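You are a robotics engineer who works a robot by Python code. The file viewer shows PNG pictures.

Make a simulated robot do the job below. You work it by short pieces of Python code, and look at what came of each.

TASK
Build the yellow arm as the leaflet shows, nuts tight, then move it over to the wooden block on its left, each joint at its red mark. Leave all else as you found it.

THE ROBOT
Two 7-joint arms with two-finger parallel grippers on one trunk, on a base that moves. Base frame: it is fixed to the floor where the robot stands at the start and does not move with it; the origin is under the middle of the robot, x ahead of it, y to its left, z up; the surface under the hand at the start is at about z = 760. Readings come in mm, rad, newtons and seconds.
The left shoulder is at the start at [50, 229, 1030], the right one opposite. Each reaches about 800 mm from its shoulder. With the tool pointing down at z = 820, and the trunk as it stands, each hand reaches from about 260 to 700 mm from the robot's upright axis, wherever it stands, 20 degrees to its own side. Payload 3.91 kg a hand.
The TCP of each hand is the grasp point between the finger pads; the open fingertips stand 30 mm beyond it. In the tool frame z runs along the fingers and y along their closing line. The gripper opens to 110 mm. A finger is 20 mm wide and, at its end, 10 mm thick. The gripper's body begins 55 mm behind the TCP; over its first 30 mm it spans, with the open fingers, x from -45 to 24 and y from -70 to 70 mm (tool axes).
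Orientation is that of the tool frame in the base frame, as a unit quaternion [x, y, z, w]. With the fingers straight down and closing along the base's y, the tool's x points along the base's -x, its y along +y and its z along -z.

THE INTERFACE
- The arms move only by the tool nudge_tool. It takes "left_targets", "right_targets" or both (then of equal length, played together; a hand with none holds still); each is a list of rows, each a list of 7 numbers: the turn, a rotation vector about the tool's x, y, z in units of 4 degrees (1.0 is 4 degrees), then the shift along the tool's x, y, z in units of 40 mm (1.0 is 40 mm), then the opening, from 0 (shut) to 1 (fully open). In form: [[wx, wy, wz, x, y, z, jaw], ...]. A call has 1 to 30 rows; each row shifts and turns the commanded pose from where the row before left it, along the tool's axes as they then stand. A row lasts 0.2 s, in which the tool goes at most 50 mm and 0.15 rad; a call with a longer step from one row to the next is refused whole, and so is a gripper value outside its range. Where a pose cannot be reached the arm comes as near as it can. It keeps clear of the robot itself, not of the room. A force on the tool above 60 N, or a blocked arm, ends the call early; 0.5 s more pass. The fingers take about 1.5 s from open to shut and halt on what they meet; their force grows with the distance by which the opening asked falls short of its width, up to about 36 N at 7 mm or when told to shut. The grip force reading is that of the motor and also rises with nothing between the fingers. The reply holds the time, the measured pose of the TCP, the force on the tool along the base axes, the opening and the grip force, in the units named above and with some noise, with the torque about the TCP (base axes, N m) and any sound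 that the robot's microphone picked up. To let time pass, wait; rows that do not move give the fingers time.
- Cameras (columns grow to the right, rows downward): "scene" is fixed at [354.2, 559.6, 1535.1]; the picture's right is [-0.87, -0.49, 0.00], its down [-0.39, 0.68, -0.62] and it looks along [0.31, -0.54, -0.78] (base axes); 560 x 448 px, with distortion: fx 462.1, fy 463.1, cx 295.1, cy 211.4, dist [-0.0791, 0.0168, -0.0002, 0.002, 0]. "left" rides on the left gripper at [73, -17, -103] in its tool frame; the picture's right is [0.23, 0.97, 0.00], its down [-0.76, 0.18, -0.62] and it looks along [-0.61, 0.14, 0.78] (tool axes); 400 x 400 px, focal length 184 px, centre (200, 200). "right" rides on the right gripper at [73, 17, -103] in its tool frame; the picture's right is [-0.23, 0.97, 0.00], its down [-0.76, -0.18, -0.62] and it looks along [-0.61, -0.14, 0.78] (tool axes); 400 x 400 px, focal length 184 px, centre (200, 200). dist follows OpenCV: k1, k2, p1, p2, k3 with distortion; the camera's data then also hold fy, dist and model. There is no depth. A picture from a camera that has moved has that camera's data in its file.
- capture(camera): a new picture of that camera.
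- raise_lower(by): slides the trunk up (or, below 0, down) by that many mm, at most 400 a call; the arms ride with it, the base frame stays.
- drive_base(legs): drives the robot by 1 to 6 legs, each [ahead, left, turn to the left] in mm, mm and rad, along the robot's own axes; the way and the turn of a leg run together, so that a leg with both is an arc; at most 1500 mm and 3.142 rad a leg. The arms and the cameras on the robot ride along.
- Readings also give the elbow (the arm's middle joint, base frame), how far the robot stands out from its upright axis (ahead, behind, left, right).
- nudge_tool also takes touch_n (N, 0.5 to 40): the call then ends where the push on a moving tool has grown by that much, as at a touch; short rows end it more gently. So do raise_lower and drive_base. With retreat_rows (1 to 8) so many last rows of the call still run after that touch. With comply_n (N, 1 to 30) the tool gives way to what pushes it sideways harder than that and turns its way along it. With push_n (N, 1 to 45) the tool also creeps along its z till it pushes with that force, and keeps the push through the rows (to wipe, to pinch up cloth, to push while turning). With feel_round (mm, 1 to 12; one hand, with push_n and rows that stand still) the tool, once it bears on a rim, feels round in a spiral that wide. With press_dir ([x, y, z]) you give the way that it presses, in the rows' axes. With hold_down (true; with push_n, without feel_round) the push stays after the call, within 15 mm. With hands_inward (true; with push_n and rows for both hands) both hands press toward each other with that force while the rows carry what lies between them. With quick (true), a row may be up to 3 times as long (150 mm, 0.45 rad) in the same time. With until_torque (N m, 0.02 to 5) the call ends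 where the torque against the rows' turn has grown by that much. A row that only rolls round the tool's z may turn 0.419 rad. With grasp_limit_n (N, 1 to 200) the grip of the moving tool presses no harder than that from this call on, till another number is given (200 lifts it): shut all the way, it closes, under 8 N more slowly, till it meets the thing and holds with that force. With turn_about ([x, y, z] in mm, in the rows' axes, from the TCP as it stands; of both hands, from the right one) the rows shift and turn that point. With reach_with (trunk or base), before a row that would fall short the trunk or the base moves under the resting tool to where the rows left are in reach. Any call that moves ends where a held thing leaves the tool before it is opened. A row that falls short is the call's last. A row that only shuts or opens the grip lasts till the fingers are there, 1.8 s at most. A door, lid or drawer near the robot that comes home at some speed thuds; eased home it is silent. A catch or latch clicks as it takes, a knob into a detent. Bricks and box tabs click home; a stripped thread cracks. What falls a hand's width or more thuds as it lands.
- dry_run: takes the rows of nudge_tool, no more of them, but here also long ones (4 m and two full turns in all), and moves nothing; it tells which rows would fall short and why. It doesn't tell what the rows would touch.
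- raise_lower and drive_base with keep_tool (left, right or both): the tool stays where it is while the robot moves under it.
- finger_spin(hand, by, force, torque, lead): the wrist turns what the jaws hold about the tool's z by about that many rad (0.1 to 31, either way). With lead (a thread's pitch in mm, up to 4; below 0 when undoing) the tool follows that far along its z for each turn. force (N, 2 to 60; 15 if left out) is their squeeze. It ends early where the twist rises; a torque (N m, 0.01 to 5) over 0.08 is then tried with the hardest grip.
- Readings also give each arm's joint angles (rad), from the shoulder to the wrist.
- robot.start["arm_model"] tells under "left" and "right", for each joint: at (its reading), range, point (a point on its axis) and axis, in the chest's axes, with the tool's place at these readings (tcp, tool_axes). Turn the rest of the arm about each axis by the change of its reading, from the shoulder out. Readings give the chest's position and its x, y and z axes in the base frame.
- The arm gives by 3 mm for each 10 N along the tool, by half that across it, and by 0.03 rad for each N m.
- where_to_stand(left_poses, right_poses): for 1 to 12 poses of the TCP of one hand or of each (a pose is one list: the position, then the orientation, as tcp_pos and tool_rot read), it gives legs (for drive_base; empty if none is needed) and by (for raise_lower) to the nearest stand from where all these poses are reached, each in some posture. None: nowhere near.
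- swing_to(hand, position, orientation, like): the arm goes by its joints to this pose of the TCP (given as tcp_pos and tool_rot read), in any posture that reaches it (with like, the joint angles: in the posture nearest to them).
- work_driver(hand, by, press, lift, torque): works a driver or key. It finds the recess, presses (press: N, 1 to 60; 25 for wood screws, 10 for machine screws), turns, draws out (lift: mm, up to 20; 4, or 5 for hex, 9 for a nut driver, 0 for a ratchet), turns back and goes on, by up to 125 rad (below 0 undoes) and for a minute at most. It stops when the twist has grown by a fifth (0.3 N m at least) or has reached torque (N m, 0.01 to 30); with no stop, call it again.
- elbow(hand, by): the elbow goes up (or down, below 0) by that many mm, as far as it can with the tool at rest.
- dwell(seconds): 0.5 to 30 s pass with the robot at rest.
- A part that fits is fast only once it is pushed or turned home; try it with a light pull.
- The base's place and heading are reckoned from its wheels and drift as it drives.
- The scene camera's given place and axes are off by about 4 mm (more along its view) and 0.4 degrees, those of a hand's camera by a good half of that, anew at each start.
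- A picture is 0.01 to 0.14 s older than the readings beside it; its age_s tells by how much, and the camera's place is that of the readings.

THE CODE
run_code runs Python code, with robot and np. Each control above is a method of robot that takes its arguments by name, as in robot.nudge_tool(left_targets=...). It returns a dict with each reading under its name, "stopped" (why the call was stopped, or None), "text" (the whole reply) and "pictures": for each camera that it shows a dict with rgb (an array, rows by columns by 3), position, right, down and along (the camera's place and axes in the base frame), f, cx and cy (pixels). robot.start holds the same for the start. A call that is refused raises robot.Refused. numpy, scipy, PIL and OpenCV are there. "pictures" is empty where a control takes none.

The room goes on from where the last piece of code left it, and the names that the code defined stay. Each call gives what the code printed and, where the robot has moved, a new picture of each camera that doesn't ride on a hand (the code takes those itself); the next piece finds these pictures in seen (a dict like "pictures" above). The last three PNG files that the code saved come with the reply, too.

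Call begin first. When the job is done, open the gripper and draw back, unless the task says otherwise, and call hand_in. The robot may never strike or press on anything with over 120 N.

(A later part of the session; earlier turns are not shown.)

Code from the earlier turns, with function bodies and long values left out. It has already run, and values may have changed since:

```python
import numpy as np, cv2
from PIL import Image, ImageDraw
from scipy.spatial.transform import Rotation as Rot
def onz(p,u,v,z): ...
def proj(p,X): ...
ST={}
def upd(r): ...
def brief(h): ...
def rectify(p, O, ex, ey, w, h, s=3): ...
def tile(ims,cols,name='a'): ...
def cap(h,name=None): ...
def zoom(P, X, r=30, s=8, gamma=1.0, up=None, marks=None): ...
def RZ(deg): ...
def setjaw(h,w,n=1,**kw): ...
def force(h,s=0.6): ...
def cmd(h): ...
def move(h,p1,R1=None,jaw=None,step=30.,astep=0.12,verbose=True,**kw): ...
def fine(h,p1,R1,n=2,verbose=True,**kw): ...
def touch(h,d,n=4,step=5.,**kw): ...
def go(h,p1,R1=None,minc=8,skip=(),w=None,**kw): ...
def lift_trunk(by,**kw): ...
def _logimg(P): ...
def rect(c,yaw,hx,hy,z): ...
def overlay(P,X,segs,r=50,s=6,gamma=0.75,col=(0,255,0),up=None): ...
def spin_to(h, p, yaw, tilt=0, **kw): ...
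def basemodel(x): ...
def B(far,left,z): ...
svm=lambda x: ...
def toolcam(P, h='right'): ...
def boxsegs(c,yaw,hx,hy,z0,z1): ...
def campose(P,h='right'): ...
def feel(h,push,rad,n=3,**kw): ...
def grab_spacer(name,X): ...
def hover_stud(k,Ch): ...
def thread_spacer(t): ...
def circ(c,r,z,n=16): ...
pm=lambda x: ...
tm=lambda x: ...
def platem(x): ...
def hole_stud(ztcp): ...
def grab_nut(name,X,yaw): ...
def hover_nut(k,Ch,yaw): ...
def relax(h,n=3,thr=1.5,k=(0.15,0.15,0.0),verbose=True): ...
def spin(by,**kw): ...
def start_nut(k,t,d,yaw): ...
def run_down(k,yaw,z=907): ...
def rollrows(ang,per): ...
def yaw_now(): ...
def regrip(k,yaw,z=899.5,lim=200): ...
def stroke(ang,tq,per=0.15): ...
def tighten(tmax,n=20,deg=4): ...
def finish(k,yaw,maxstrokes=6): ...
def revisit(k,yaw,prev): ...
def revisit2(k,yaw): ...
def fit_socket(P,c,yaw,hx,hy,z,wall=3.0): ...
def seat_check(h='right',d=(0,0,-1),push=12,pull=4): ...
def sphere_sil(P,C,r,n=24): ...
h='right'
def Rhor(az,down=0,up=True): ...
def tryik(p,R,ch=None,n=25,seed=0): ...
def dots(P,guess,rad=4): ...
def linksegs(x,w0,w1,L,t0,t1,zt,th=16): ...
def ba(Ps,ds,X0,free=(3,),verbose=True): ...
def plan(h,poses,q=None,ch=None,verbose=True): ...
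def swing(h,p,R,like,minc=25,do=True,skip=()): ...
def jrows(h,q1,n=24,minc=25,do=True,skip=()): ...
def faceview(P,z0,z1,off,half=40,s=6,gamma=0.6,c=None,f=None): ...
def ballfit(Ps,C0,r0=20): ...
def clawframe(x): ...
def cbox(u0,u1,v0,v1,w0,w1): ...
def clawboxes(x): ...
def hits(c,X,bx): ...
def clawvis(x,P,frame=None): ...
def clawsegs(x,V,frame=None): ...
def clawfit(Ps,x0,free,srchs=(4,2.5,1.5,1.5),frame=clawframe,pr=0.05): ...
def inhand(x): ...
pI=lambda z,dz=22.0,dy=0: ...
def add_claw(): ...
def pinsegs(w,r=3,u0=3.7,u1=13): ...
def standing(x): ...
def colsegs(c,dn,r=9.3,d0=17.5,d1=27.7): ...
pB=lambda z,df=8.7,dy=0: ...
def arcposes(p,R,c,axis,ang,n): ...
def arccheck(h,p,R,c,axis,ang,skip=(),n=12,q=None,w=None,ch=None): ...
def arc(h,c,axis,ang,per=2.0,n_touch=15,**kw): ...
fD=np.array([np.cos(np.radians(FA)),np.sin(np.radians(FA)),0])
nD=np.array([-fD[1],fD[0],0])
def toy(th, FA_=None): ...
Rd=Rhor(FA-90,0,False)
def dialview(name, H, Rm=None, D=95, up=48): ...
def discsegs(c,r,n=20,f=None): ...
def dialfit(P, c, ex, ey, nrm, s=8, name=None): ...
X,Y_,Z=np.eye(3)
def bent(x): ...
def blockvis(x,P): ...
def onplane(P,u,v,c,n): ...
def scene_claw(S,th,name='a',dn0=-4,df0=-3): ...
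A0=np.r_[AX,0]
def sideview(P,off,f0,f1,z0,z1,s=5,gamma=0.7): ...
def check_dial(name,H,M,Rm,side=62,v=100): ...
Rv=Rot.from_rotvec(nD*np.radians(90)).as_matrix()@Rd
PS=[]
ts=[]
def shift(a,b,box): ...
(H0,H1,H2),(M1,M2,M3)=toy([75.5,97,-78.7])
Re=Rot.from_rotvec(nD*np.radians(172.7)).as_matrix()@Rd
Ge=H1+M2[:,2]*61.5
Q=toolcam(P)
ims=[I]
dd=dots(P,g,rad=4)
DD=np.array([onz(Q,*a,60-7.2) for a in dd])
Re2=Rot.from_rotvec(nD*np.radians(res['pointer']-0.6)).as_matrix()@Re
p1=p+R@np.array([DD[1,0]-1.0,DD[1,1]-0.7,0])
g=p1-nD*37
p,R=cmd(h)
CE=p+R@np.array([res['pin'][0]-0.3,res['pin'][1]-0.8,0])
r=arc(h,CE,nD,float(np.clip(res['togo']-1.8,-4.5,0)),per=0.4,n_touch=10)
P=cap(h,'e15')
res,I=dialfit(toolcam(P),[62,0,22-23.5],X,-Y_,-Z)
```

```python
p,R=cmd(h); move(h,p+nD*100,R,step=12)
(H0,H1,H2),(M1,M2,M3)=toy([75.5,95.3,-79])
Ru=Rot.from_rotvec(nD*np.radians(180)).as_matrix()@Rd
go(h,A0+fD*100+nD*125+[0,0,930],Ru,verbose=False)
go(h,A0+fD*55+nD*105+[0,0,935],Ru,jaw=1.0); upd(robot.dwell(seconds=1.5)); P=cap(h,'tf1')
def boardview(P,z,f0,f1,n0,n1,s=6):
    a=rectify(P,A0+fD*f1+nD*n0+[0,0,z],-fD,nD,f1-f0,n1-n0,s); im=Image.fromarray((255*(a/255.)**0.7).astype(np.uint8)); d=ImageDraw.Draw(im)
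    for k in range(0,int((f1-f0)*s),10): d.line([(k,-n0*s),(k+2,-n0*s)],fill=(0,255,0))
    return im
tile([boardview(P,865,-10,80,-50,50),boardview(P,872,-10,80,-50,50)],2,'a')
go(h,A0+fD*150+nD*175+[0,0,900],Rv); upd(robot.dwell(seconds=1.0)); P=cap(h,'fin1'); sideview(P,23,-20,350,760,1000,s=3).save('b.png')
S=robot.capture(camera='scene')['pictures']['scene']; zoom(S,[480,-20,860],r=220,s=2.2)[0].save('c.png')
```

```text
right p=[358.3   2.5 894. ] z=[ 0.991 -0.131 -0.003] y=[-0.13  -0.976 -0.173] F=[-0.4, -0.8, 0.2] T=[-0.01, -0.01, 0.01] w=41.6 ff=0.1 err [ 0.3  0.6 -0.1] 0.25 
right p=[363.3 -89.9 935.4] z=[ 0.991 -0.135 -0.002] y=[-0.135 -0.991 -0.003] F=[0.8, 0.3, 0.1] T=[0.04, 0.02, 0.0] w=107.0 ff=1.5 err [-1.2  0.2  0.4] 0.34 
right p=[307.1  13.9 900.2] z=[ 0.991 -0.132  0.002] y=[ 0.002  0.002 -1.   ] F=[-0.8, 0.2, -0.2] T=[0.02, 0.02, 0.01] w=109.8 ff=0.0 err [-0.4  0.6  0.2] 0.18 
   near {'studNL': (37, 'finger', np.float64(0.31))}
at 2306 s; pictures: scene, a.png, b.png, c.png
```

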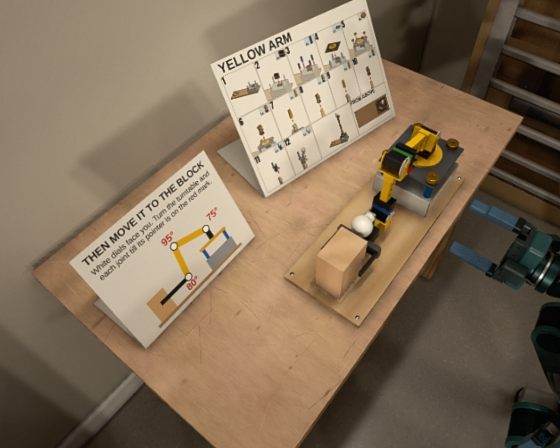

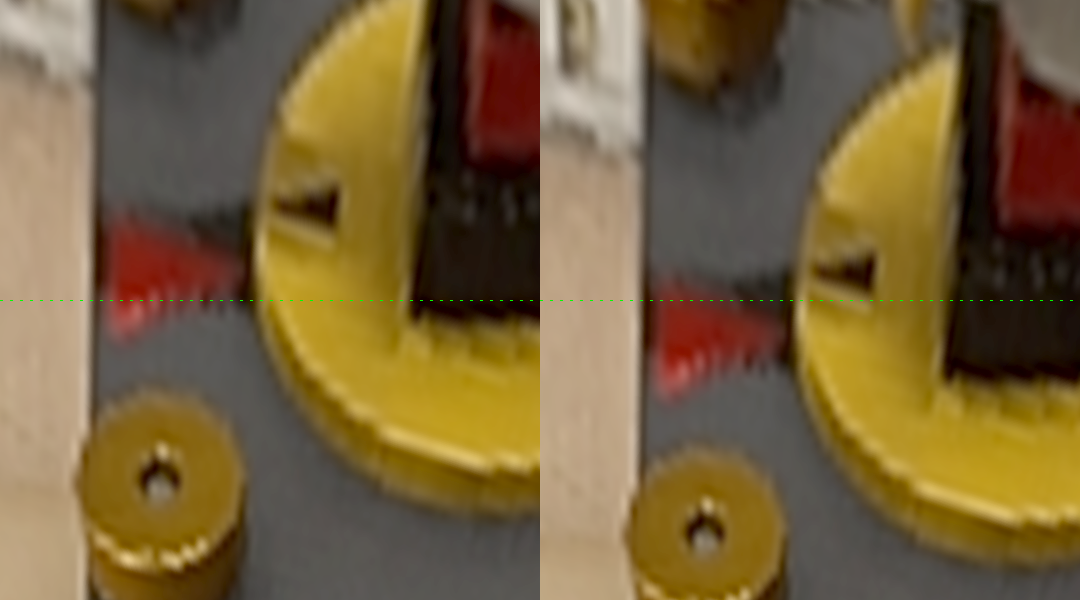

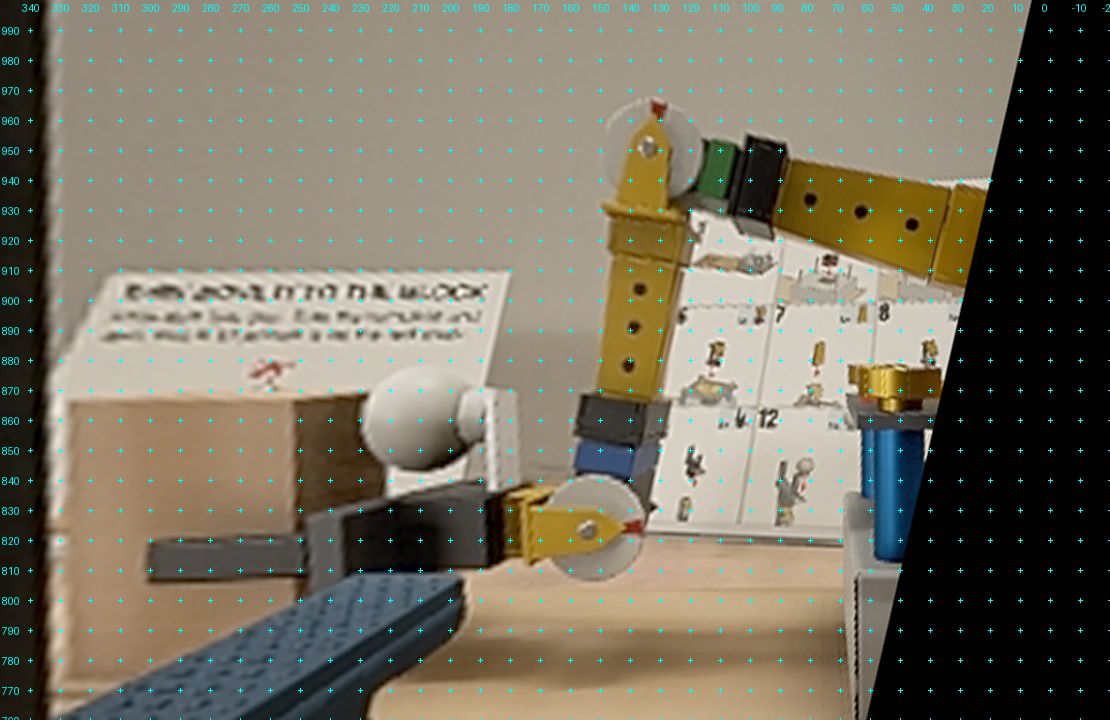

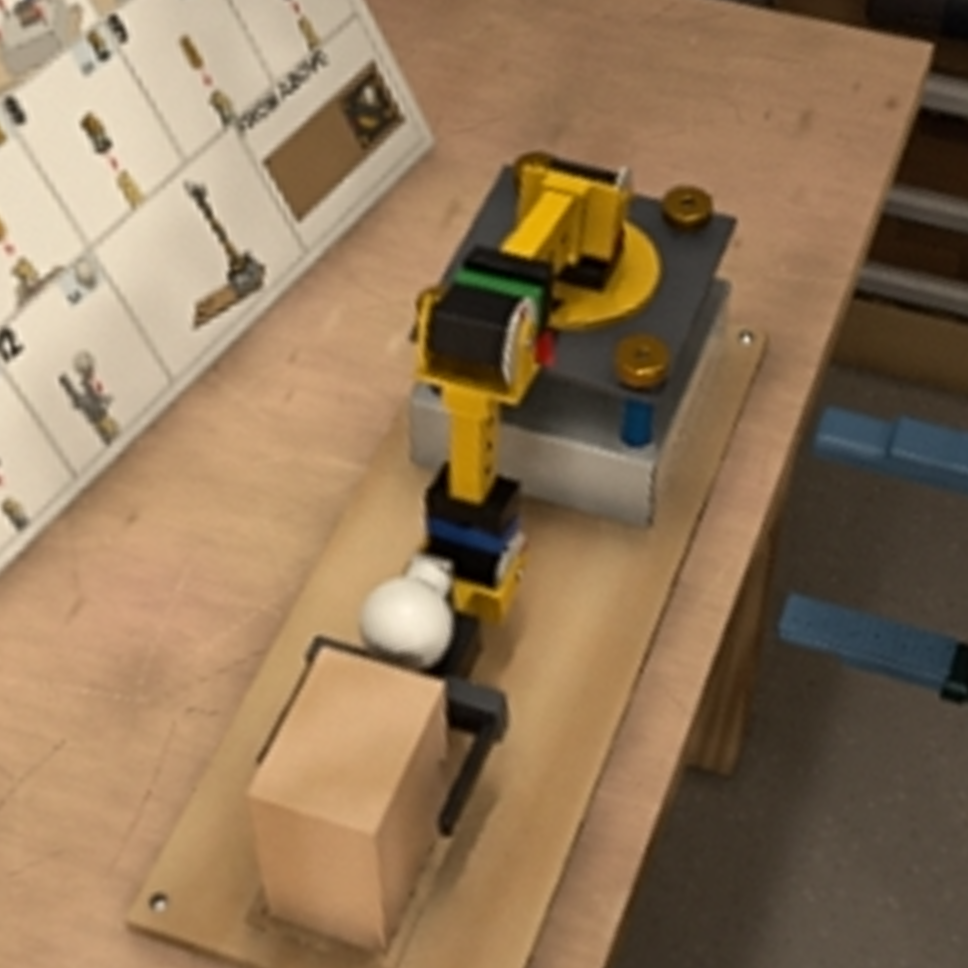

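```python
lift_trunk(100)
go(h,[260,-120,1010],Rv,jaw=1.0)
upd(robot.dwell(seconds=3))
S=robot.capture(camera='scene')['pictures']['scene']; S00=robot.start['pictures']['scene']
tile([Image.fromarray(S00['rgb']).resize((840,672),Image.BICUBIC),Image.fromarray(S['rgb']).resize((840,672),Image.BICUBIC)],2,'a')
for nm,box in(('leaflet1',(250,75,22)),('leaflet2',(140,245,25)),('block far corner',(322,265,8))):
    try: print(nm,shift(S00,S,box))
    except Exception as e: print(nm,'x')
print(brief('right')); print(brief('left'))
```

```text
trunk None [-138.9, -43.8, 1244.5] 
right p=[ 258.2 -120.9 1011. ] z=[ 0.992 -0.13  -0.   ] y=[ 0.     0.002 -1.   ] F=[-0.5, 0.6, 0.4] T=[-0.04, -0.03, -0.02] w=109.8 ff=0.0 err [-1.8 -0.9  1. ] 0.12 
leaflet1 [0.03 0.02]
leaflet2 [-0.   -0.01]
block far corner x
right p=[ 258.5 -120.6 1011.1] z=[ 0.991 -0.134  0.002] y=[ 0.002 -0.    -1.   ] F=[-0.3, 1.0, 0.5] T=[-0.02, 0.03, -0.01] w=109.8 ff=0.0
left p=[  99.1  335.3 1011.6] z=[ 0.001  0.003 -1.   ] y=[-0.925  0.38   0.001] F=[0.2, 0.3, -0.4] T=[0.0, 0.01, 0.0] w=109.9 ff=0.0
at 2312 s; pictures: scene, a.png
```

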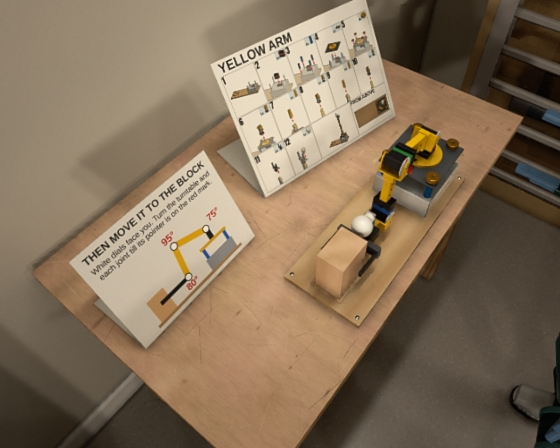

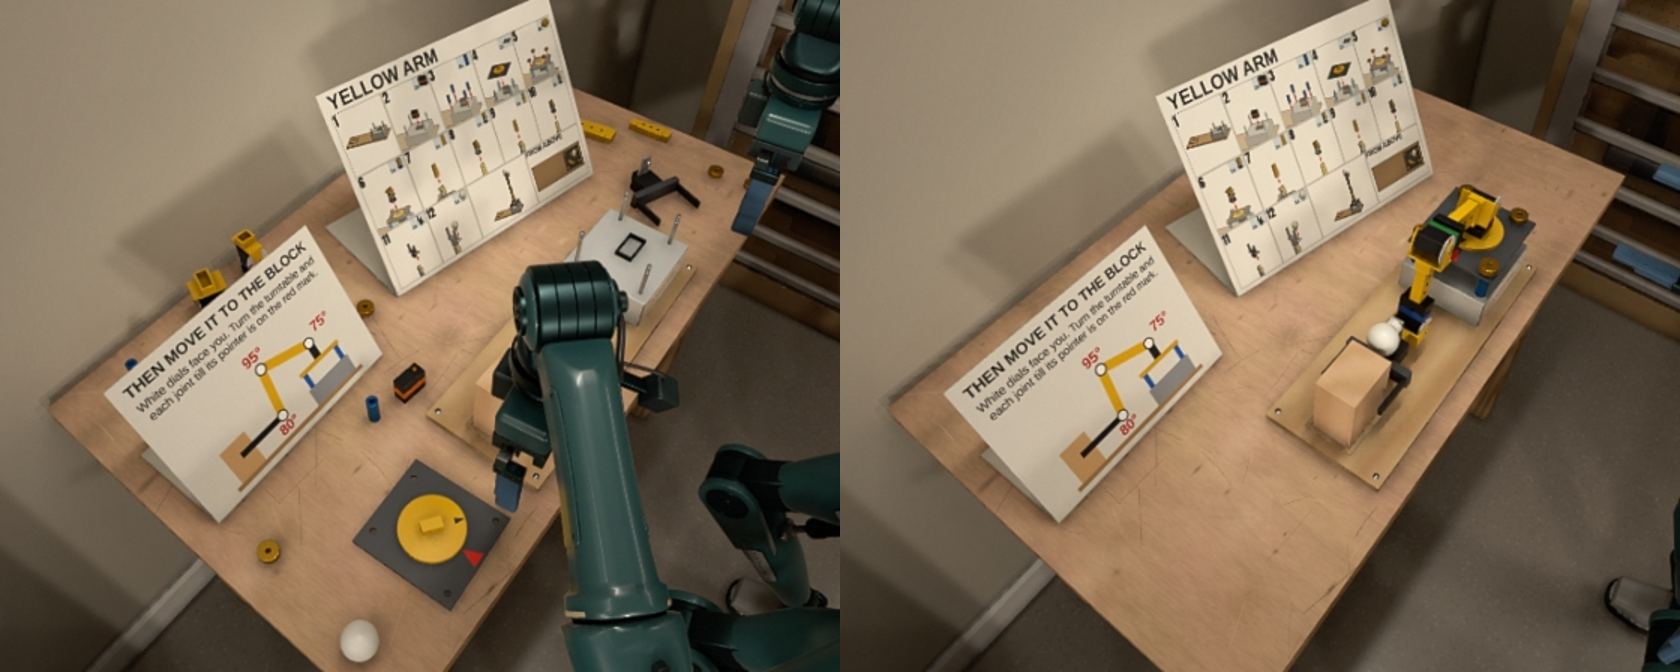

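Request:
hand_in()

```text
Handed in.
```

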